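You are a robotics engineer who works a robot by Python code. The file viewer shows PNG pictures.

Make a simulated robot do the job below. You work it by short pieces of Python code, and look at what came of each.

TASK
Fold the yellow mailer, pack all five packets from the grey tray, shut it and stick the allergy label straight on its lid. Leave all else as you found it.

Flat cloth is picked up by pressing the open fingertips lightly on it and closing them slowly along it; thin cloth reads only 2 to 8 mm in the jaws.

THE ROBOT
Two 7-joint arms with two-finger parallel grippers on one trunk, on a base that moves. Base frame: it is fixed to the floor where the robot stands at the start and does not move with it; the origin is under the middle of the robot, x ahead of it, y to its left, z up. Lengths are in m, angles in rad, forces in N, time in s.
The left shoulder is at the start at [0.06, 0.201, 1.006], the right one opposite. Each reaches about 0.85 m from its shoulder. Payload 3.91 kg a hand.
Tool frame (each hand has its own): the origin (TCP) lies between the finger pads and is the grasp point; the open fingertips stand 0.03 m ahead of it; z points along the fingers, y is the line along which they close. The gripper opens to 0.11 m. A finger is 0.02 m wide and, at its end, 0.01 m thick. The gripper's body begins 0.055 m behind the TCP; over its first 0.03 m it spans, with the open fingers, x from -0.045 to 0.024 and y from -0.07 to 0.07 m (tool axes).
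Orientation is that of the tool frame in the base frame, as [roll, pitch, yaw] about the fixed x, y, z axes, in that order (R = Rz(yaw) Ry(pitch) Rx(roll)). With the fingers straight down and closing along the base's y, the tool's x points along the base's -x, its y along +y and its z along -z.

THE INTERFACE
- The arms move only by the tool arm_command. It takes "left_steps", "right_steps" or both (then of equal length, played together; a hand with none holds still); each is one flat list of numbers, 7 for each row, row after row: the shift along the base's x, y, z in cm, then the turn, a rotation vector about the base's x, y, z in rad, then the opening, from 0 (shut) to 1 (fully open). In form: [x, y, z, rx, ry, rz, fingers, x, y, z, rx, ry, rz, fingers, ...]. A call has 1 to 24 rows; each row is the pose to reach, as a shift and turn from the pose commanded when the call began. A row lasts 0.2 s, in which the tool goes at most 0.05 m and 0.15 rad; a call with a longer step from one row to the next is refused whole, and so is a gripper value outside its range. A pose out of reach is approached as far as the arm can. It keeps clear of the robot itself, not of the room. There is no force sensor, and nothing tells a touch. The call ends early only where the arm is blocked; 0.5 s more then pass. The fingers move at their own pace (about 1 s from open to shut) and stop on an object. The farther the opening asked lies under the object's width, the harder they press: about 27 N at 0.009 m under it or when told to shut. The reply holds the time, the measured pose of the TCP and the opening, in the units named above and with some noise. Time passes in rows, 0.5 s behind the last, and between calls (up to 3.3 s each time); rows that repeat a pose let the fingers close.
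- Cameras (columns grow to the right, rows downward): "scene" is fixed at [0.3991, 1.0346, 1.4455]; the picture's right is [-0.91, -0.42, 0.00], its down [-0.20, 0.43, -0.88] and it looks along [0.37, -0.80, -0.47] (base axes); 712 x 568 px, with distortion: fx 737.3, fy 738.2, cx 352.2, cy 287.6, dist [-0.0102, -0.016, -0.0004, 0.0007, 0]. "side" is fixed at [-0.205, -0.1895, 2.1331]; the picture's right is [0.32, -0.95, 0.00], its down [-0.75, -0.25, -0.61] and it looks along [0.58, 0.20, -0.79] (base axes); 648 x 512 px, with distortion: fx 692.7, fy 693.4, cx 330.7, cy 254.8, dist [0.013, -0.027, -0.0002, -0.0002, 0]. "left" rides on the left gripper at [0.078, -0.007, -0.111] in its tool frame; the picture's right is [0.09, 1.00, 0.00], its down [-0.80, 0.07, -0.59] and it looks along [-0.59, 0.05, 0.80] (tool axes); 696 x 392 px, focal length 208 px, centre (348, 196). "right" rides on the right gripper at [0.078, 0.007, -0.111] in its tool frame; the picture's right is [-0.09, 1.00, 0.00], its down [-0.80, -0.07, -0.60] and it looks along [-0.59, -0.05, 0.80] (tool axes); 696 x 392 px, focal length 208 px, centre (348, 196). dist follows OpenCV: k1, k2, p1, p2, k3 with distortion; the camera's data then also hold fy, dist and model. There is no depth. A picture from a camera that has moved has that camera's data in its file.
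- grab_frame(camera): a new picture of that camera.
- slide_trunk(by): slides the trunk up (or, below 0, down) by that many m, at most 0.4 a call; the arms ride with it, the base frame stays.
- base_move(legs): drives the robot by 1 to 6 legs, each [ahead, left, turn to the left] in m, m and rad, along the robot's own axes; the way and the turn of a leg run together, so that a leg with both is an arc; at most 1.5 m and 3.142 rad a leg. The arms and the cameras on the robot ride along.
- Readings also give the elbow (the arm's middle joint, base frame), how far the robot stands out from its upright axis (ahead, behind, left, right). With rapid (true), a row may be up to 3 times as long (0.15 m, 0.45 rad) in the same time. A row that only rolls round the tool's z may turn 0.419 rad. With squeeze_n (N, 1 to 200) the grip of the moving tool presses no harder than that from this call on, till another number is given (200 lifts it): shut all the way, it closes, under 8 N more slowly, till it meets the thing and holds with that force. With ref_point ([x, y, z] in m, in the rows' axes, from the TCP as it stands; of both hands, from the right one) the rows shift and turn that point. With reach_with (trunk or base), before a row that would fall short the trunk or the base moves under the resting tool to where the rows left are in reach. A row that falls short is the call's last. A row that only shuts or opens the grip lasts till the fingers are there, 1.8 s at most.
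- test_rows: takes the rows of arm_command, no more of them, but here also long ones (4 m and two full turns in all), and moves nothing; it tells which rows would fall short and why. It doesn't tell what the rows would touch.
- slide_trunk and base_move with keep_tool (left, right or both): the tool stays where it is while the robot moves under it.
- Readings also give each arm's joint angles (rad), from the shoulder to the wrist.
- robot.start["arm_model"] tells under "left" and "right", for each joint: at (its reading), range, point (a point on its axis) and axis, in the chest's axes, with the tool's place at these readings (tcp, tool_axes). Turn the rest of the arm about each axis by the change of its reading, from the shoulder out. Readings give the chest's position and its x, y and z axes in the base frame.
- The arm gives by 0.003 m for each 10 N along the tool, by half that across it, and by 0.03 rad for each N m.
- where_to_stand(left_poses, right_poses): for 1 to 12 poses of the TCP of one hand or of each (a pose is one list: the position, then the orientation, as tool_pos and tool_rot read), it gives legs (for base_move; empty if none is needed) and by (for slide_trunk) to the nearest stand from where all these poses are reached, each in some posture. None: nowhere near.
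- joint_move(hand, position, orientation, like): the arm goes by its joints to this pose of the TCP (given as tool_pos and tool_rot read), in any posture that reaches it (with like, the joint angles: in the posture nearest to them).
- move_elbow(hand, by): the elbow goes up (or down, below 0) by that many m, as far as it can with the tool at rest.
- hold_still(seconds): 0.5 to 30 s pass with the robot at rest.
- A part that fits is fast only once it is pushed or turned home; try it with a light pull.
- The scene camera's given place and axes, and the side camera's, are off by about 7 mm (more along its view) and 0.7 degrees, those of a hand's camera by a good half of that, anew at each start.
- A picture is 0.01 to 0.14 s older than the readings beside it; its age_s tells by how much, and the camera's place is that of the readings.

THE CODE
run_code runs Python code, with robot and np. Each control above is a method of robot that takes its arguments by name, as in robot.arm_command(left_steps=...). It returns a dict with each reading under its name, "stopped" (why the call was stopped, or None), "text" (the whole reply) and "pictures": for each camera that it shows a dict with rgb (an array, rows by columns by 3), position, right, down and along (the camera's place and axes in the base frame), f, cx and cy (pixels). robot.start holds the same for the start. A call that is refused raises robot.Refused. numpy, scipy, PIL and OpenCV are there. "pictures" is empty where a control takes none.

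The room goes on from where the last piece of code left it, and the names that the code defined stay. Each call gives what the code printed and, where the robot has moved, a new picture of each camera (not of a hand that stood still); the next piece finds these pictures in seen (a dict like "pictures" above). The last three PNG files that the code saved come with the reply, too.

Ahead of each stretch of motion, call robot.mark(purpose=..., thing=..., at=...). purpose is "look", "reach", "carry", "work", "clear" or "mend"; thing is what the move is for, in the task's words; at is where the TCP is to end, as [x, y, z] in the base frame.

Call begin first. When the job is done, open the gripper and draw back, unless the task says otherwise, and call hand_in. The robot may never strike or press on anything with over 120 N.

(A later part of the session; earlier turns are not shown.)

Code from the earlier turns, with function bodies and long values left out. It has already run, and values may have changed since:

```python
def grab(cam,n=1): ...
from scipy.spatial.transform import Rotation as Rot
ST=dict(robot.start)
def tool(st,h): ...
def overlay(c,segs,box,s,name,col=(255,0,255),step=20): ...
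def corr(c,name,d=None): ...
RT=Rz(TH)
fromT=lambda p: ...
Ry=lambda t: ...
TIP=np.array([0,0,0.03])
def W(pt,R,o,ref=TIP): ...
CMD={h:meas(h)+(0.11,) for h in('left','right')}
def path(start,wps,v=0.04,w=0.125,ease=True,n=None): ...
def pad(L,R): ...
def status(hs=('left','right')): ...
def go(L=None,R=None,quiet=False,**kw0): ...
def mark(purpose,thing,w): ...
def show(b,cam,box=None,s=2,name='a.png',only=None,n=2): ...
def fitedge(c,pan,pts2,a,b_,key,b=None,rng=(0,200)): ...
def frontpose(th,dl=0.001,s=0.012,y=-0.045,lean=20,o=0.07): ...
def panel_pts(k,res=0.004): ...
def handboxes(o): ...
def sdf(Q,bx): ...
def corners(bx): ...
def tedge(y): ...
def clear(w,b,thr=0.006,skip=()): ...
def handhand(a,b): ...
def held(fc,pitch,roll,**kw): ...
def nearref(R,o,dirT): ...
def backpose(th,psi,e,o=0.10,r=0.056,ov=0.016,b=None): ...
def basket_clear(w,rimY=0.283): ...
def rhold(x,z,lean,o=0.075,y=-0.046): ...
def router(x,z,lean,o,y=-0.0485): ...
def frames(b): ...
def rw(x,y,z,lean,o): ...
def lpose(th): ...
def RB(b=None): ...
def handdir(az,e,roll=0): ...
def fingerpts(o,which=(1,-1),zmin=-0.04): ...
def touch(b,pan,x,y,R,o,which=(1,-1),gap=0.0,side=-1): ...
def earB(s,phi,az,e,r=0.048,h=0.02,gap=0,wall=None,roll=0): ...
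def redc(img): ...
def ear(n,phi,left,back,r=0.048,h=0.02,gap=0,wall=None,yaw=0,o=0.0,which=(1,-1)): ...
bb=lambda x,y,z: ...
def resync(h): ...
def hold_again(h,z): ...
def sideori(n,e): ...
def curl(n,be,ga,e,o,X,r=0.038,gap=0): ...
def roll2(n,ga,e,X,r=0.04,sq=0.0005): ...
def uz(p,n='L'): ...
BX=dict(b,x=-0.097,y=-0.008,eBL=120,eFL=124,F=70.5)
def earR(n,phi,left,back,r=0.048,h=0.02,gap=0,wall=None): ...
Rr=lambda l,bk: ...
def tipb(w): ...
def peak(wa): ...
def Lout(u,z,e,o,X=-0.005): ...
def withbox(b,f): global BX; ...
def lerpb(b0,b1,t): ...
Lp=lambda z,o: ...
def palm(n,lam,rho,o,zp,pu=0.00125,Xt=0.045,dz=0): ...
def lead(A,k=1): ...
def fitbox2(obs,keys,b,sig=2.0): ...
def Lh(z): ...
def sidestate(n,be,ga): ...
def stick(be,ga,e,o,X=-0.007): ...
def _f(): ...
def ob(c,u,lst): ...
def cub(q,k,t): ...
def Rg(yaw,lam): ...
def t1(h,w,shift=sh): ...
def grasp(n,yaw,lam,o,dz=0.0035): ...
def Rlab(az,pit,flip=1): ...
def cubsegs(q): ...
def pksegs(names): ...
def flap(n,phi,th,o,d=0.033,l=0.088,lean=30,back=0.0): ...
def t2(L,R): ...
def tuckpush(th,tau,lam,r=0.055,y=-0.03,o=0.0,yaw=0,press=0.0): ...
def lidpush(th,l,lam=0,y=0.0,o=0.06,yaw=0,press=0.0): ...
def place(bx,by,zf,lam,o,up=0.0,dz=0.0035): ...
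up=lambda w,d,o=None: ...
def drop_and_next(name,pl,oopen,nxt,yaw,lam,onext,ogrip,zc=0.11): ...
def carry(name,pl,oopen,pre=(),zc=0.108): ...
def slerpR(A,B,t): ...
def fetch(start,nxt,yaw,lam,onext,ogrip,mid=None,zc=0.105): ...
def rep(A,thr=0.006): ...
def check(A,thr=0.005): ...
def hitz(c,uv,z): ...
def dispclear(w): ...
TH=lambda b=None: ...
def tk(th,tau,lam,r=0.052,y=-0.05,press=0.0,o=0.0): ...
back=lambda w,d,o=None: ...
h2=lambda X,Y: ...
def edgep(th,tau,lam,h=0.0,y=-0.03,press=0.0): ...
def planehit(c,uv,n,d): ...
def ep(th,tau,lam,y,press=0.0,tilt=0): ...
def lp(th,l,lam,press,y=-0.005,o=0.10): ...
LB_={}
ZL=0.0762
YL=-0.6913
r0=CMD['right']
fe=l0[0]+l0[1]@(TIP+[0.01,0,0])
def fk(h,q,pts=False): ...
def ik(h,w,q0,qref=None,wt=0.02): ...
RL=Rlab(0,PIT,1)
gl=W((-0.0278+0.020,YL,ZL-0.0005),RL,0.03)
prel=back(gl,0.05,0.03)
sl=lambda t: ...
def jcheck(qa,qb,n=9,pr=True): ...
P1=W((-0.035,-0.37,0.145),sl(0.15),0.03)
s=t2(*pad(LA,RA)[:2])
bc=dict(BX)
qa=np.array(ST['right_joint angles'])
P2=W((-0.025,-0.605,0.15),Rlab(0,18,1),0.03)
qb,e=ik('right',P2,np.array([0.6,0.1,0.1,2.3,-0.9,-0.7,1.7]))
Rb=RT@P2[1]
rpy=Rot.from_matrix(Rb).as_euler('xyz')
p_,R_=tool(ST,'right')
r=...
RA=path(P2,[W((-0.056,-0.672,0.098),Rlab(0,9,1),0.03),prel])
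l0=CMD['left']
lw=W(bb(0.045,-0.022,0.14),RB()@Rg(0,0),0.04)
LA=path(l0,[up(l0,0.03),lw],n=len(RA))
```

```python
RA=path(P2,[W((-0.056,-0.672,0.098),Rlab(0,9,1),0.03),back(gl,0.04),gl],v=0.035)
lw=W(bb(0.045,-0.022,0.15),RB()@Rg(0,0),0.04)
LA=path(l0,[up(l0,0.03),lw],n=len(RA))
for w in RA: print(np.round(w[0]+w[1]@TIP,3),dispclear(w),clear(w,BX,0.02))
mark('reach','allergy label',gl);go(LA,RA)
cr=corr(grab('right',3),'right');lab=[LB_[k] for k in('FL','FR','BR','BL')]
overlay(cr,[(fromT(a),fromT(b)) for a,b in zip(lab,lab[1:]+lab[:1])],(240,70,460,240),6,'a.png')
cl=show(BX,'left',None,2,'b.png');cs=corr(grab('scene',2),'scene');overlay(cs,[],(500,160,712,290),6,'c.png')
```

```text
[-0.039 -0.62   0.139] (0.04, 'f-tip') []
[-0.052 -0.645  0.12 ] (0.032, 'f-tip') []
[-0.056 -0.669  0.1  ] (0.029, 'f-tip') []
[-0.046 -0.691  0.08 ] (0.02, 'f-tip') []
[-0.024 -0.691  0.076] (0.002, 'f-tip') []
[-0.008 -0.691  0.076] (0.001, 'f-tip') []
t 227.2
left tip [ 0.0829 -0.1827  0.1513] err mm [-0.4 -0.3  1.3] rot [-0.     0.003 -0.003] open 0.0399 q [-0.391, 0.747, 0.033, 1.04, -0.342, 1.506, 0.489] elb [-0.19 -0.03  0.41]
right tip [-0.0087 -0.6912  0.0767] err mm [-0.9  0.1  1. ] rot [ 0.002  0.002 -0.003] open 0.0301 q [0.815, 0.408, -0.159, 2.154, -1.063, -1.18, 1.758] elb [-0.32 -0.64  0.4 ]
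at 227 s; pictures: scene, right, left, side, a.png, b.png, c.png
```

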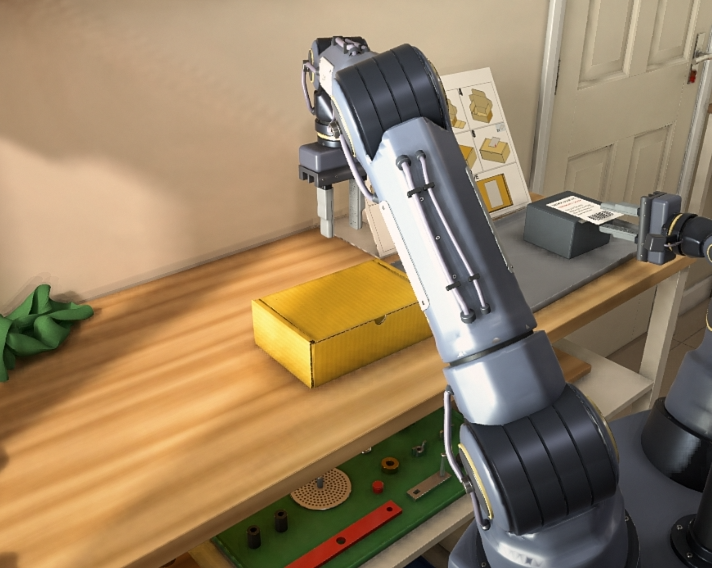

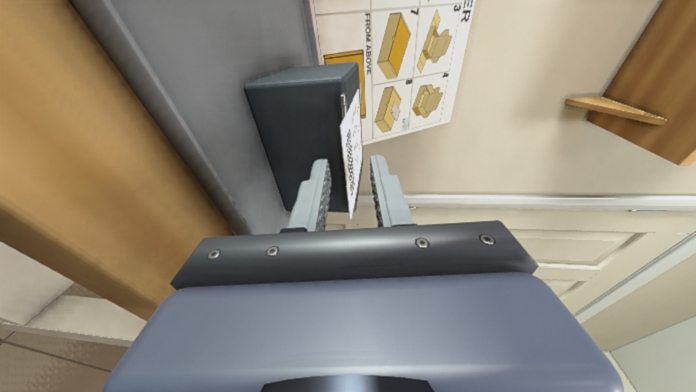

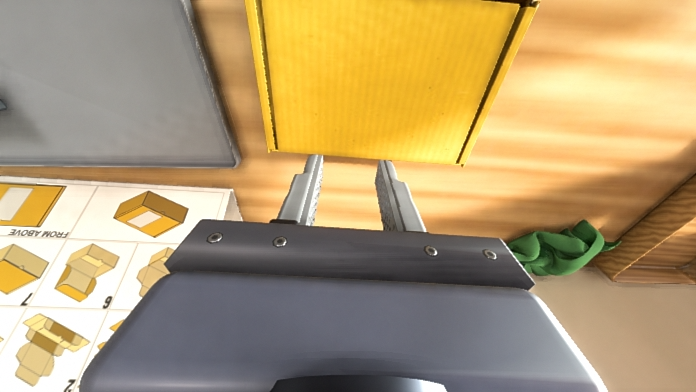

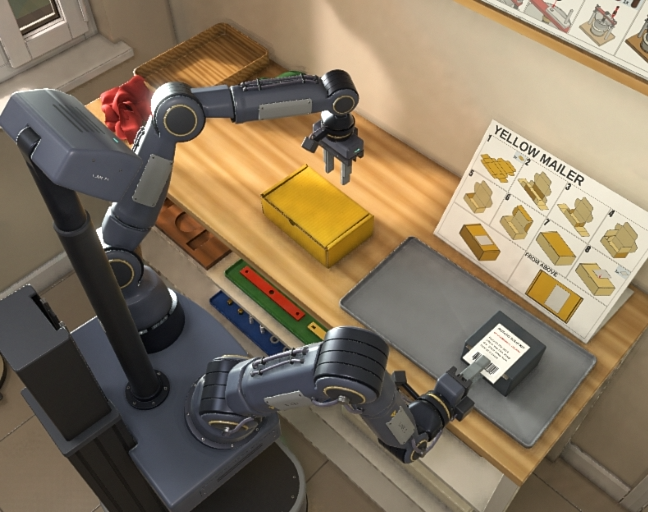

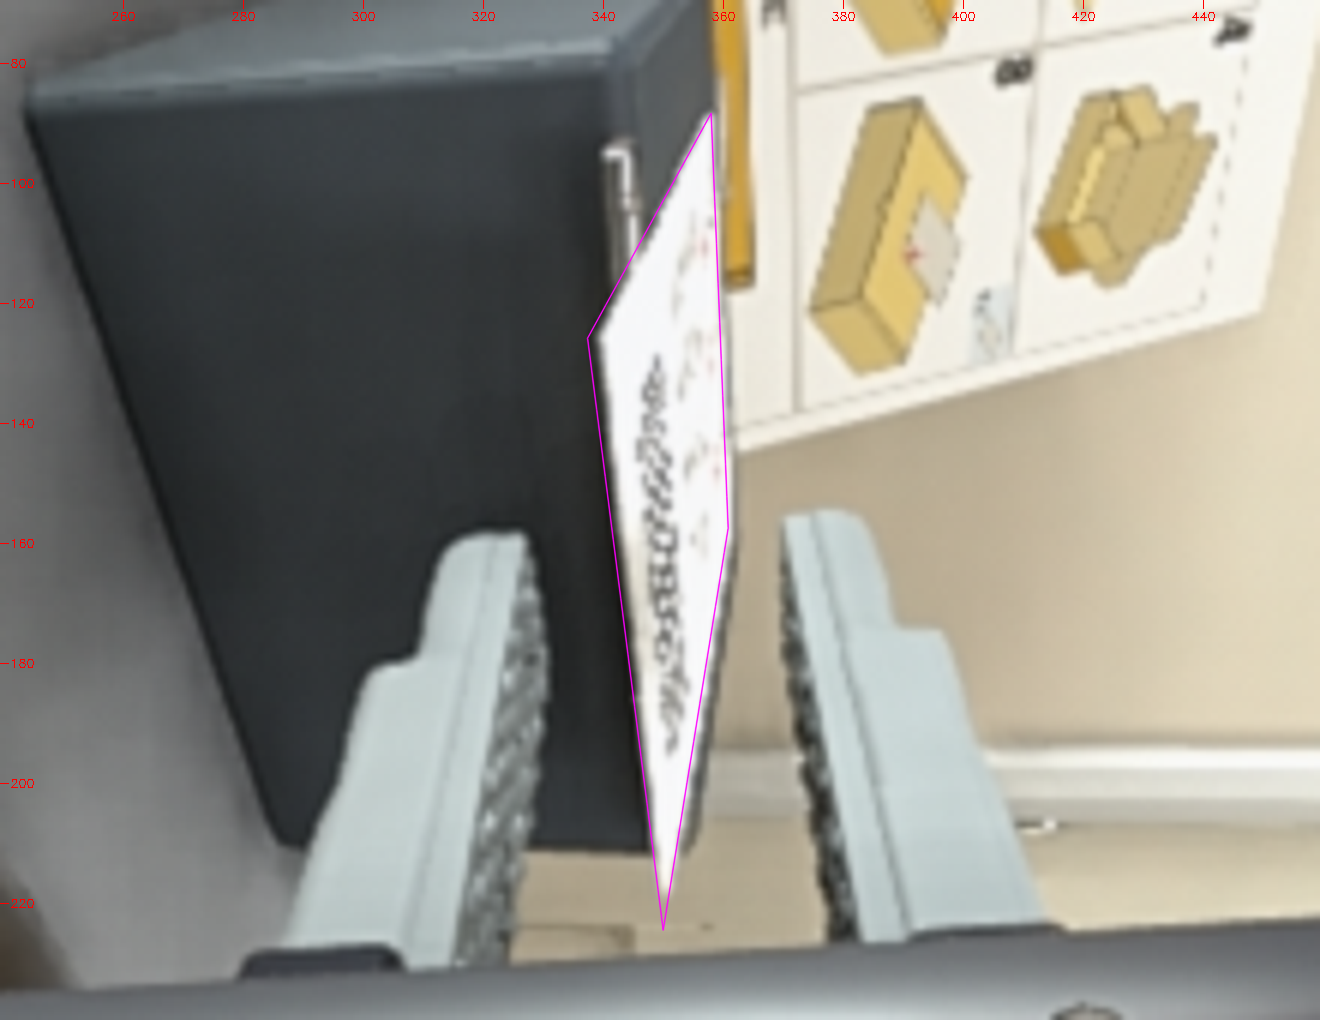

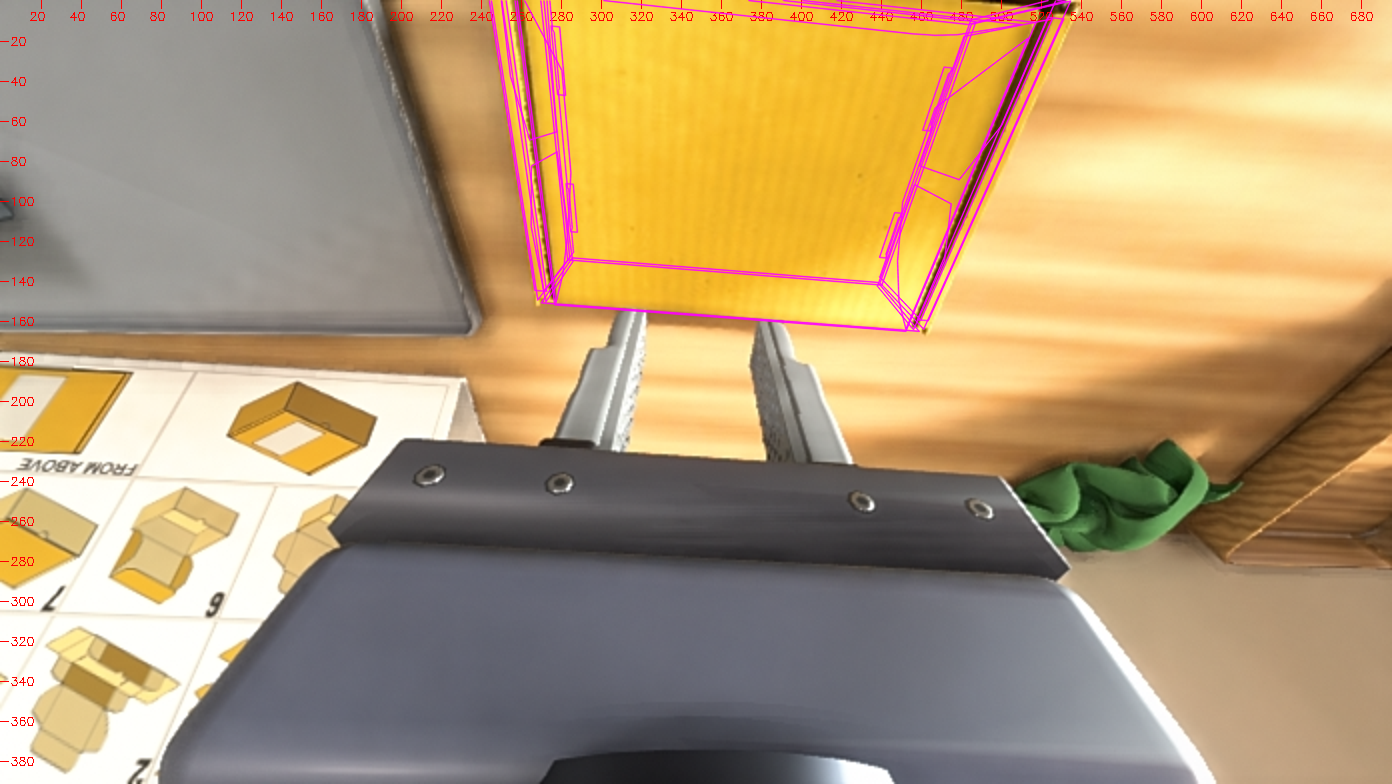

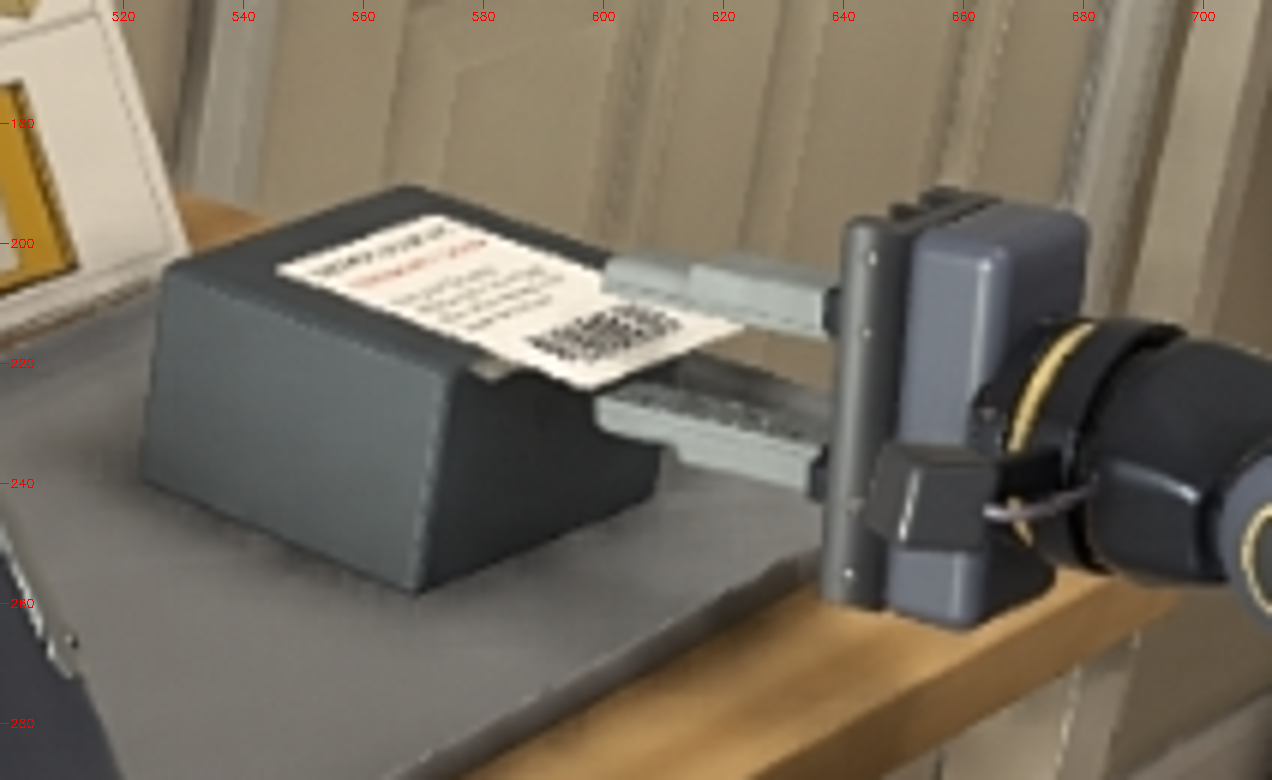

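```python
PIT=3;RL=Rlab(0,PIT,1)
g1=W((-0.0078,YL,ZL-0.0003),RL,0.012);g2=(g1[0],g1[1],0)
mark('reach','allergy label',g2);go(None,[g1,g2])
cr0=corr(grab('right',3),'right');cd0=corr(grab('side',3),'side');cs0=corr(grab('scene',3),'scene')
overlay(cr0,[(fromT(a),fromT(b)) for a,b in zip(lab,lab[1:]+lab[:1])],(240,70,460,240),6,'a.png');overlay(cs0,[],(500,160,712,290),6,'c.png')
```

```text
t 228.1
left tip [ 0.0828 -0.1824  0.1514] err mm [-0.5 -0.1  1.4] rot [-0.     0.003 -0.003] open 0.0399 q [-0.391, 0.747, 0.033, 1.04, -0.342, 1.506, 0.489] elb [-0.19 -0.03  0.41]
right tip [-0.0088 -0.6907  0.0781] err mm [-1.   0.6  2.2] rot [ 0.002 -0.008 -0.003] open 0.0001 q [0.84, 0.466, -0.148, 2.147, -1.042, -1.292, 1.71] elb [-0.32 -0.64  0.39]
at 228 s; pictures: scene, right, side, a.png, c.png
```

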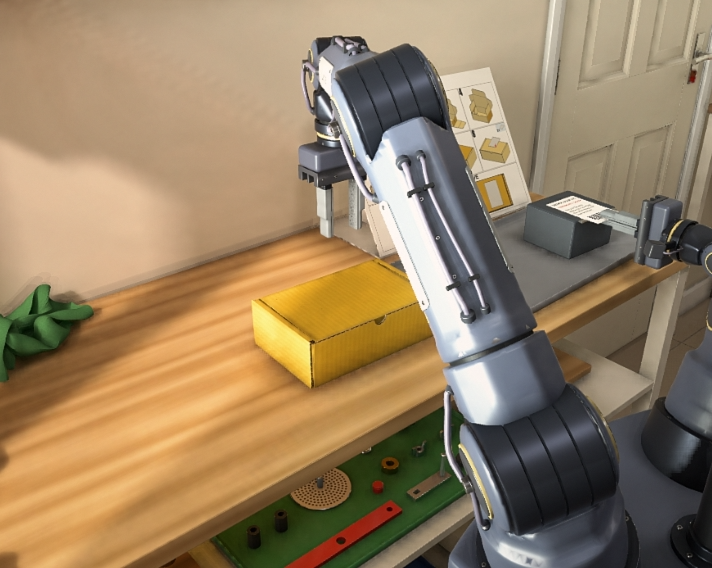

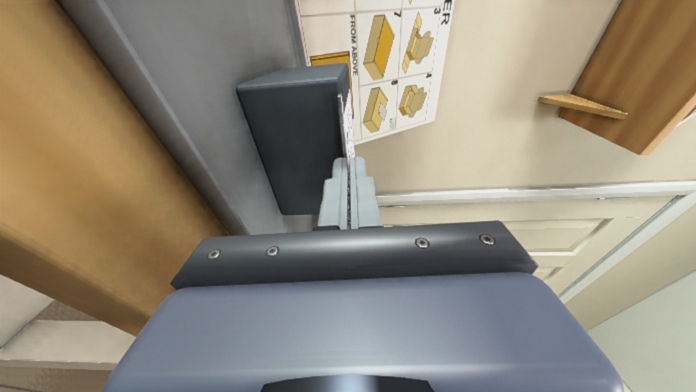

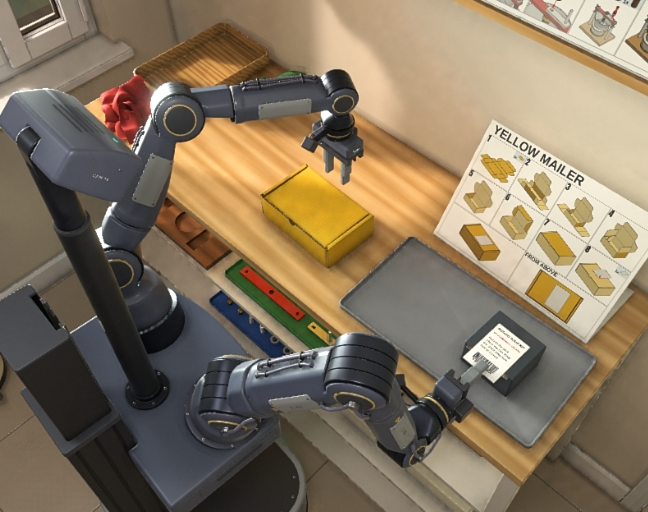

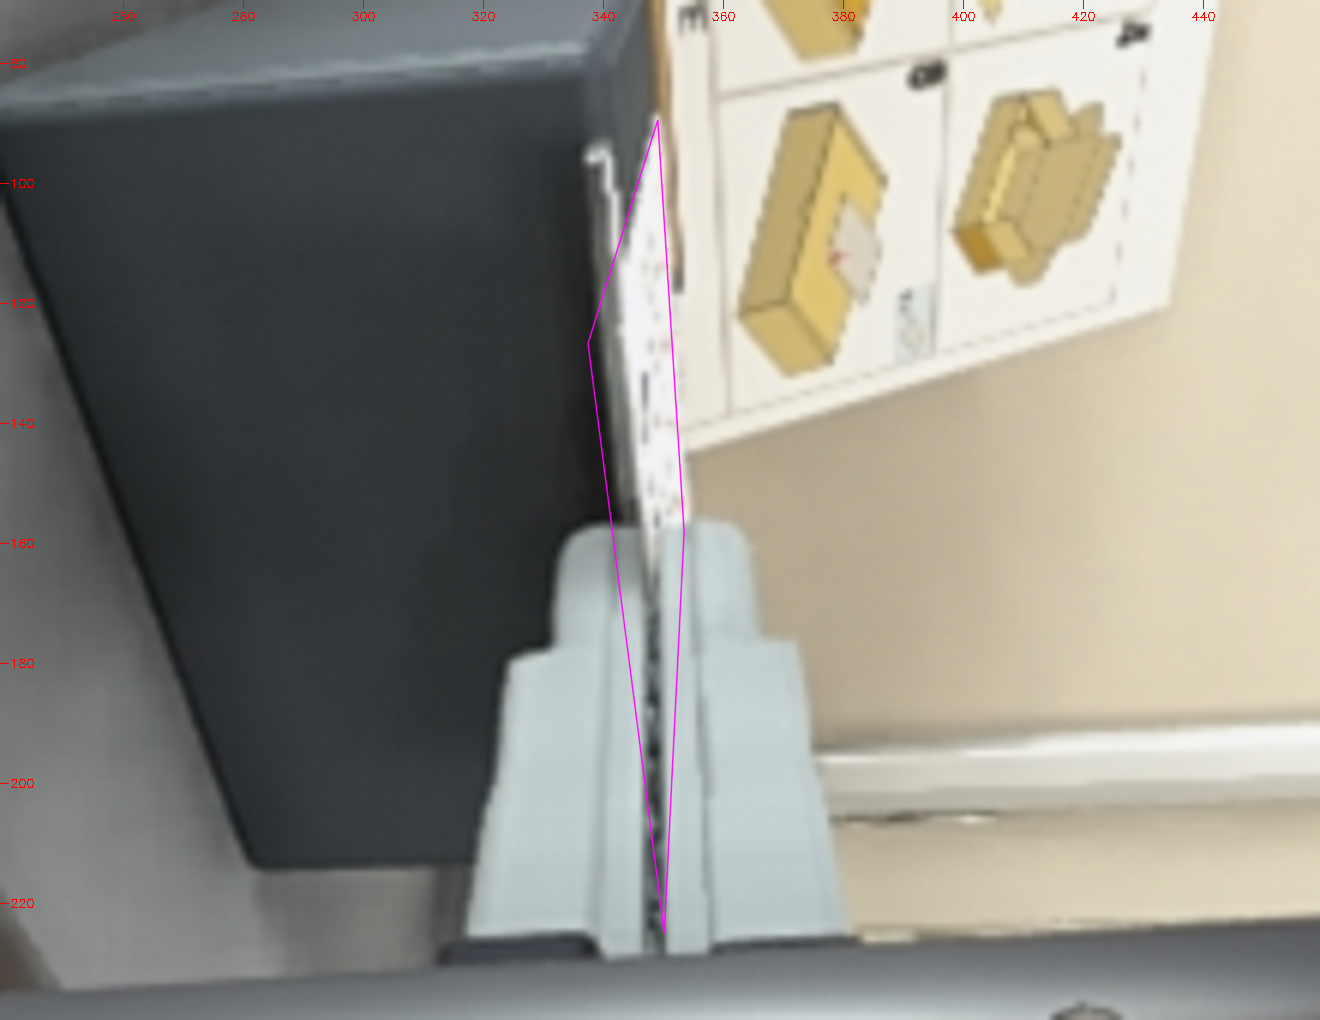

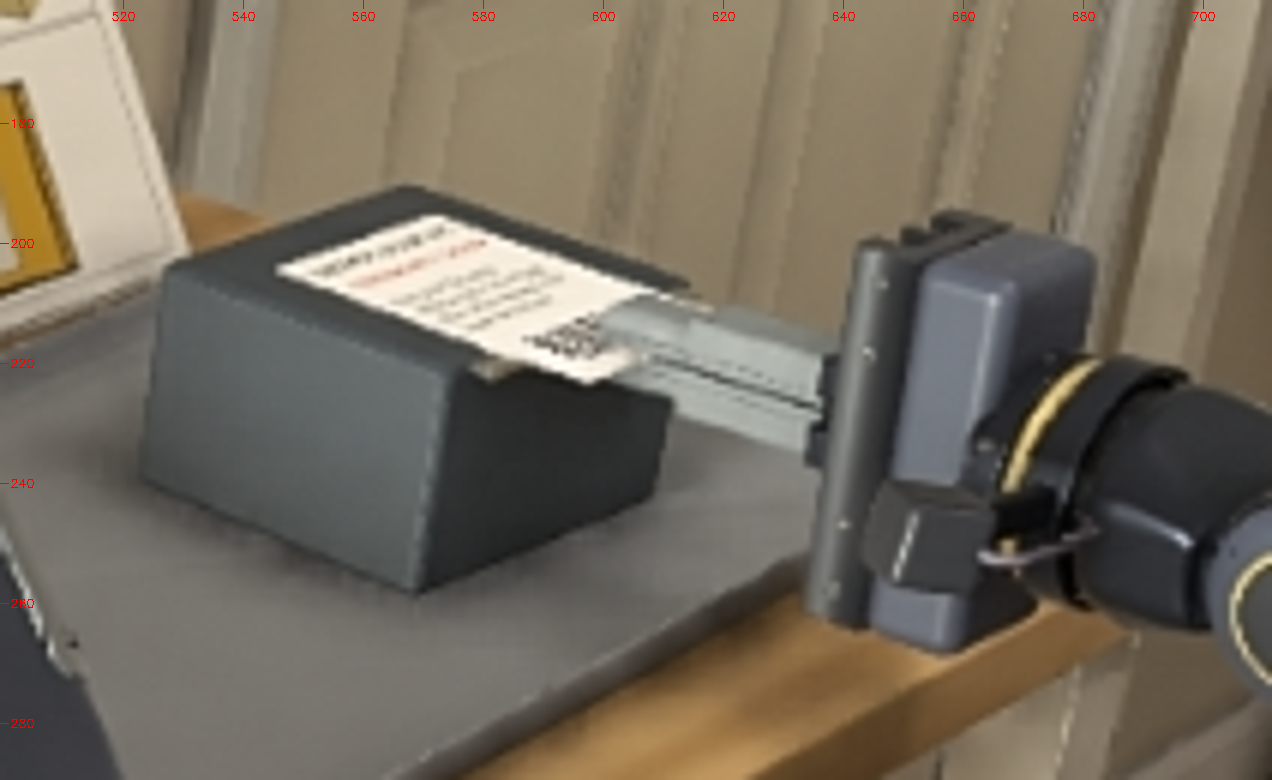

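```python
A=[up(g2,(-0.002,0,0.005)),up(g2,(-0.006,0,0.016)),up(g2,(-0.009,0,0.030)),up(g2,(-0.009,0.002,0.038))]
mark('carry','allergy label',A[-1]);go(None,A)
cr=corr(grab('right',3),'right');cs=corr(grab('scene',3),'scene');cd=corr(grab('side',3),'side')
overlay(cr,[],(200,40,460,240),5,'a.png');overlay(cs,[],(500,140,712,290),6,'c.png');overlay(cd,[],(430,295,570,410),8,'b.png')
```

```text
t 229.5
left tip [ 0.0843 -0.1832  0.1526] err mm [ 1.  -0.8  2.6] rot [ 0.001  0.002 -0.004] open 0.0399 q [-0.389, 0.749, 0.033, 1.038, -0.342, 1.506, 0.487] elb [-0.19 -0.03  0.41]
right tip [-0.0184 -0.689   0.1132] err mm [-1.6  0.3 -0.7] rot [ 0.003 -0.002 -0.002] open 0.0 q [0.829, 0.33, -0.152, 2.187, -1.079, -1.225, 1.792] elb [-0.35 -0.62  0.42]
at 230 s; pictures: scene, right, side, a.png, c.png, b.png
```

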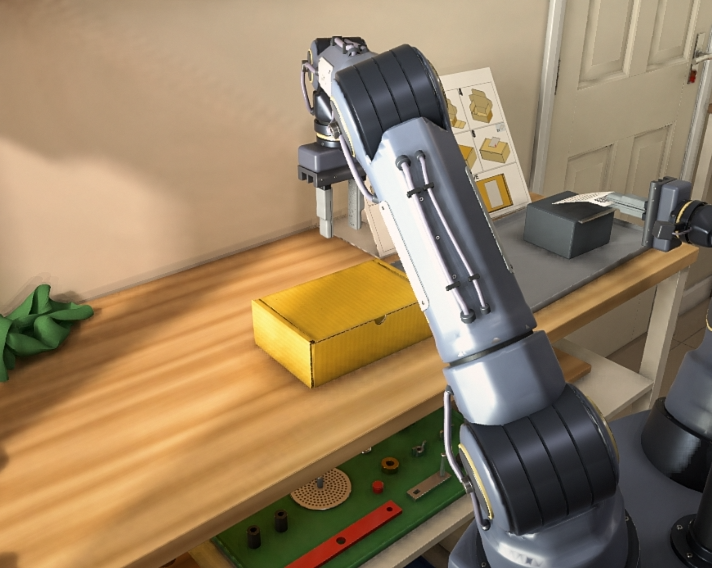

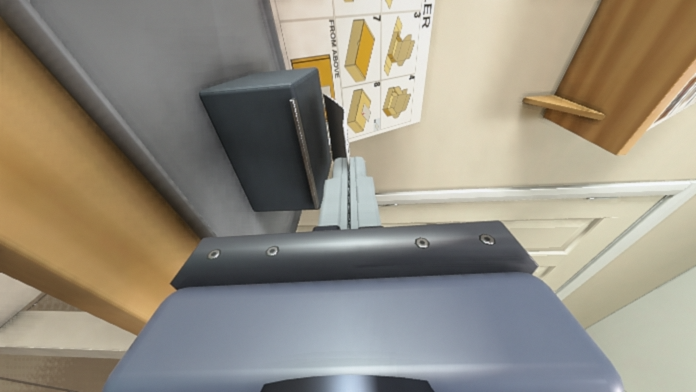

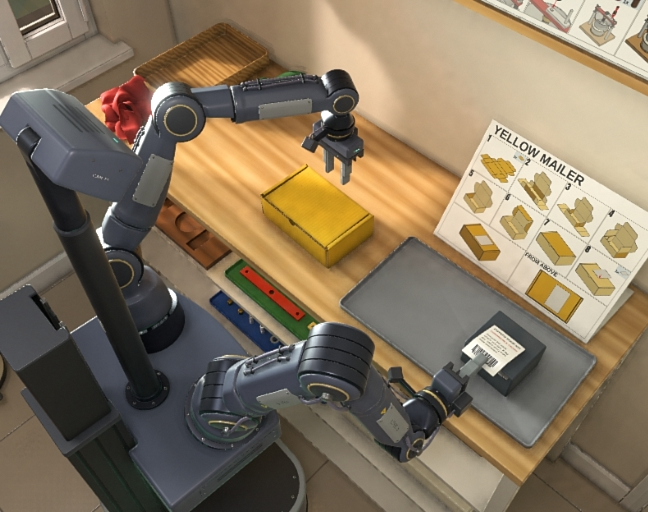

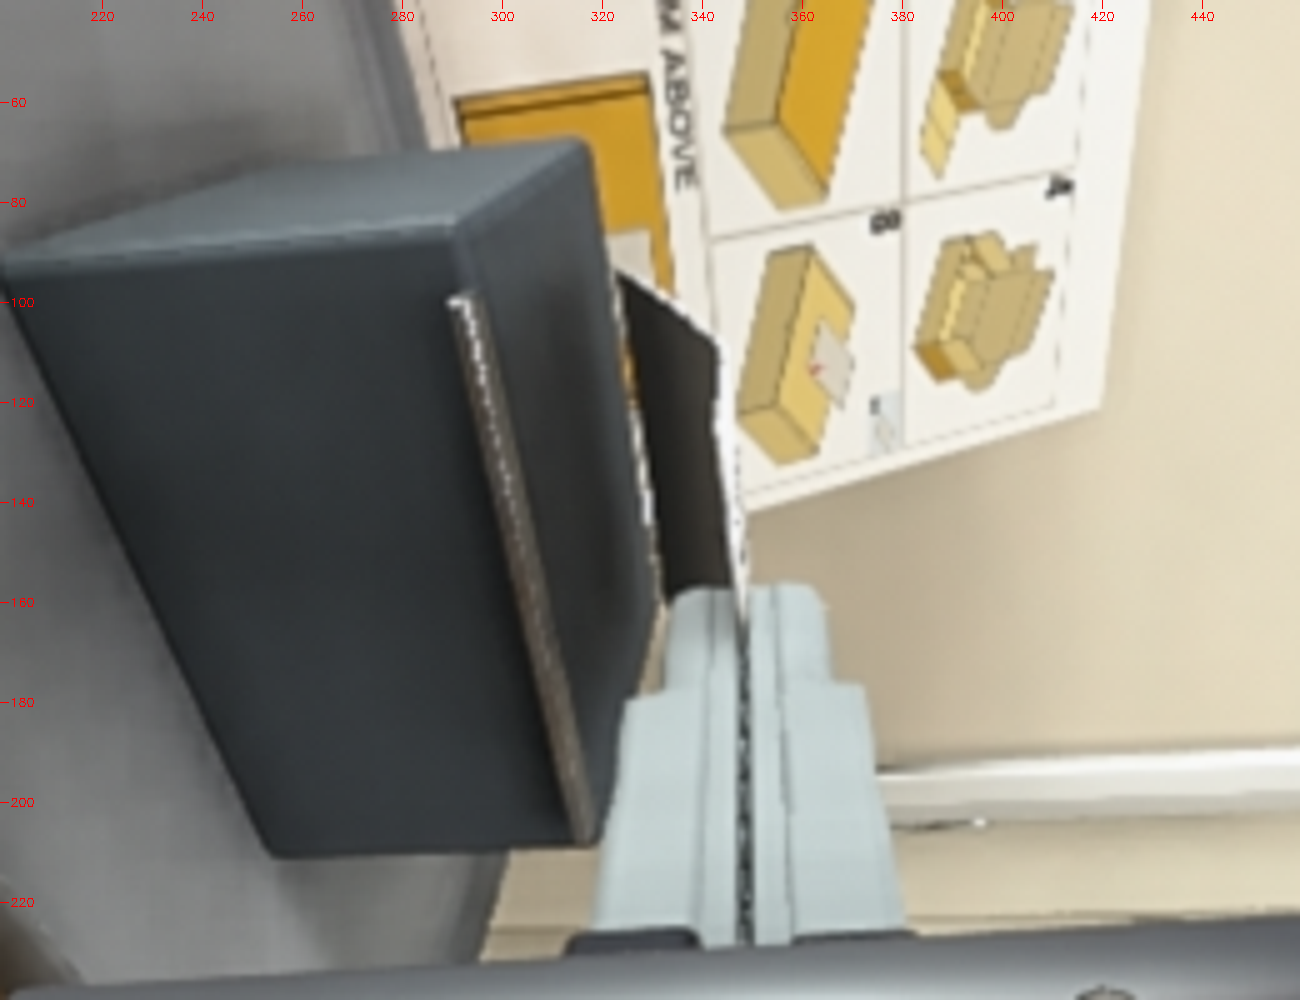

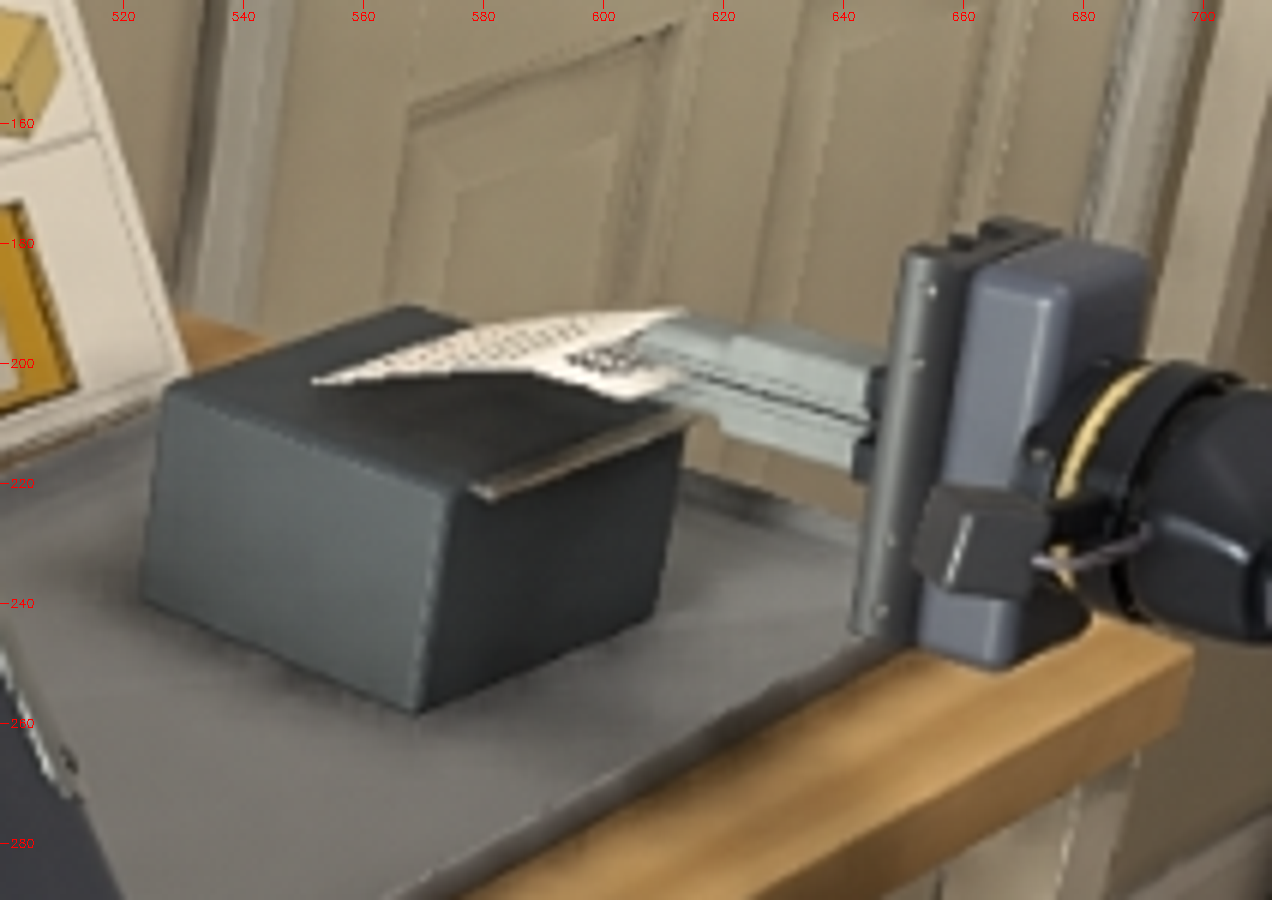

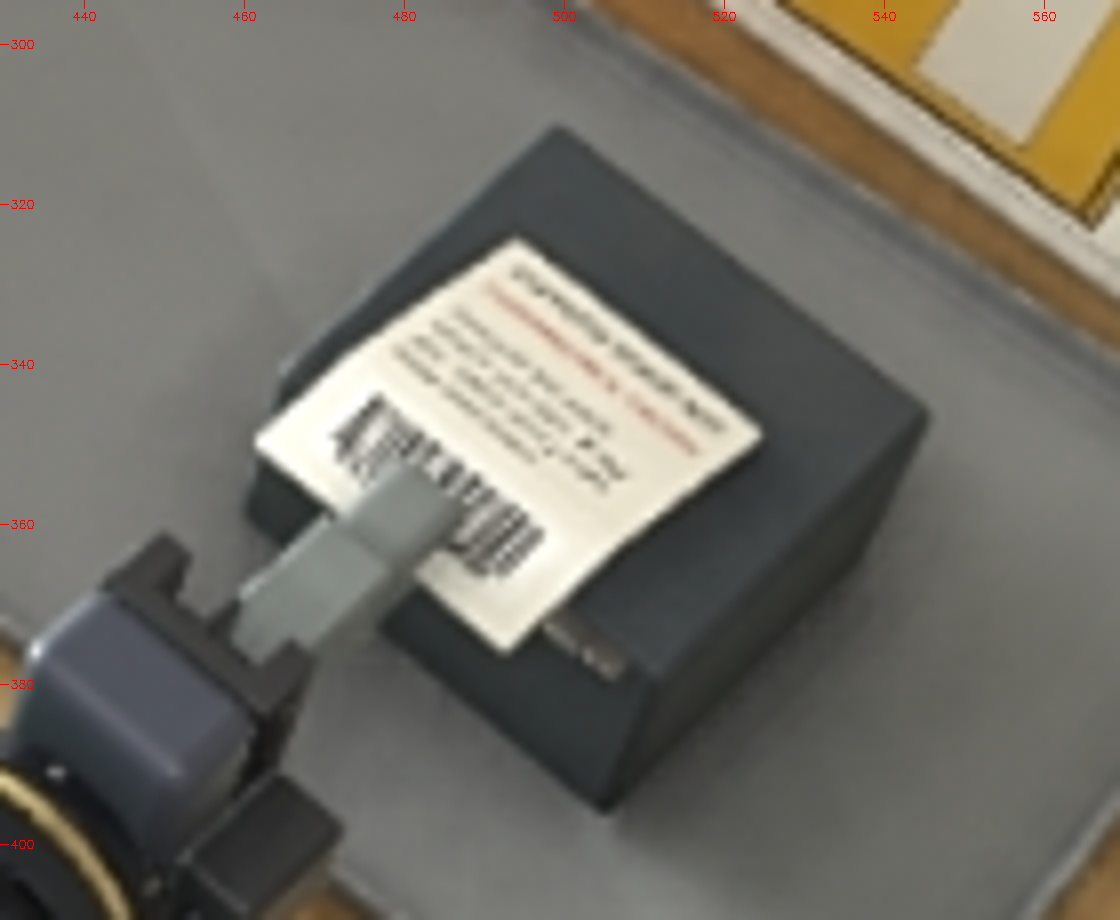

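```python
hov=W(bb(-0.039,-0.022,0.118),RB()@RL,0)
A=path(CMD['right'],[W((-0.005,-0.64,0.135),RL,0),W((0.03,-0.54,0.14),RL,0),W((0.04,-0.43,0.14),RL,0),W((0.008,-0.32,0.138),RL,0),W((-0.002,-0.24,0.13),RB()@RL,0),hov],v=0.032)
for w in A: print(np.round(w[0]+w[1]@TIP,3),dispclear(w),clear(w,BX,0.02),handhand(CMD['left'],w))
s=t2(None,A);print(len(A),s)
if s.startswith('every') and not any(clear(w,BX,0.008) for w in A):
    mark('carry','allergy label',hov);go(None,A)
    cl=corr(grab('left',3),'left');cr=corr(grab('right',3),'right');cs=corr(grab('scene',3),'scene');cd=corr(grab('side',3),'side')
    overlay(cl,[],(230,0,560,180),4,'a.png');overlay(cr,[],(200,20,460,240),5,'b.png');overlay(cs,[],(240,220,460,400),5,'c.png')
```

```text
[-0.013 -0.673  0.123] (0.033, 'f-') [] (0.385, 'body/cam')
[-0.006 -0.644  0.134] (0.043, 'f-') [] (0.355, 'body/cam')
[ 0.004 -0.615  0.137] (0.046, 'f-') [] (0.326, 'body/cam')
[ 0.016 -0.586  0.139] (0.049, 'body') [] (0.295, 'body/cam')
[ 0.027 -0.556  0.14 ] (0.063, 'body') [] (0.266, 'body/cam')
[ 0.032 -0.525  0.14 ] (0.083, 'motor') [] (0.24, 'body/cam')
[ 0.036 -0.494  0.14 ] (0.108, 'motor') [] (0.216, 'body/cam')
[ 0.039 -0.462  0.14 ] (0.136, 'motor') [] (0.195, 'body/cam')
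[ 0.04  -0.431  0.14 ] (0.166, 'motor') [] (0.172, 'cam/cam')
[ 0.035 -0.4    0.14 ] (0.195, 'motor') [] (0.156, 'cam/cam')
[ 0.025 -0.37   0.139] (0.226, 'motor') [] (0.147, 'body/f+tip')
[ 0.013 -0.34   0.139] (0.257, 'motor') [] (0.129, 'body/f+tip')
[ 0.006 -0.31   0.138] (0.287, 'motor') [] (0.11, 'f-/f+tip')
[ 0.001 -0.279  0.135] (0.318, 'motor') [] (0.091, 'f-tip/f+tip')
[-0.002 -0.247  0.131] (0.349, 'motor') [] (0.079, 'f-tip/f+tip')
[-0.002 -0.216  0.126] (0.378, 'motor') [] (0.076, 'f-tip/f+tip')
[-0.001 -0.193  0.121] (0.401, 'motor') [] (0.077, 'f-tip/f+tip')
[-0.001 -0.183  0.118] (0.411, 'motor') [] (0.077, 'f+tip/f+tip')
18 every row is in reach
t 234.3
left tip [ 0.0856 -0.1814  0.1506] err mm [2.3 0.9 0.6] rot [-0.     0.001 -0.003] open 0.0399 q [-0.389, 0.747, 0.033, 1.04, -0.342, 1.506, 0.487] elb [-0.19 -0.04  0.41]
right tip [-0.0012 -0.1809  0.1181] err mm [-0.4  1.7  0.1] rot [ 0.    -0.002  0.001] open 0.0 q [-0.503, 0.991, 0.504, 2.157, 0.749, -1.768, 0.881] elb [-0.17 -0.38  0.36]
at 234 s; pictures: scene, right, side, a.png, b.png, c.png
```

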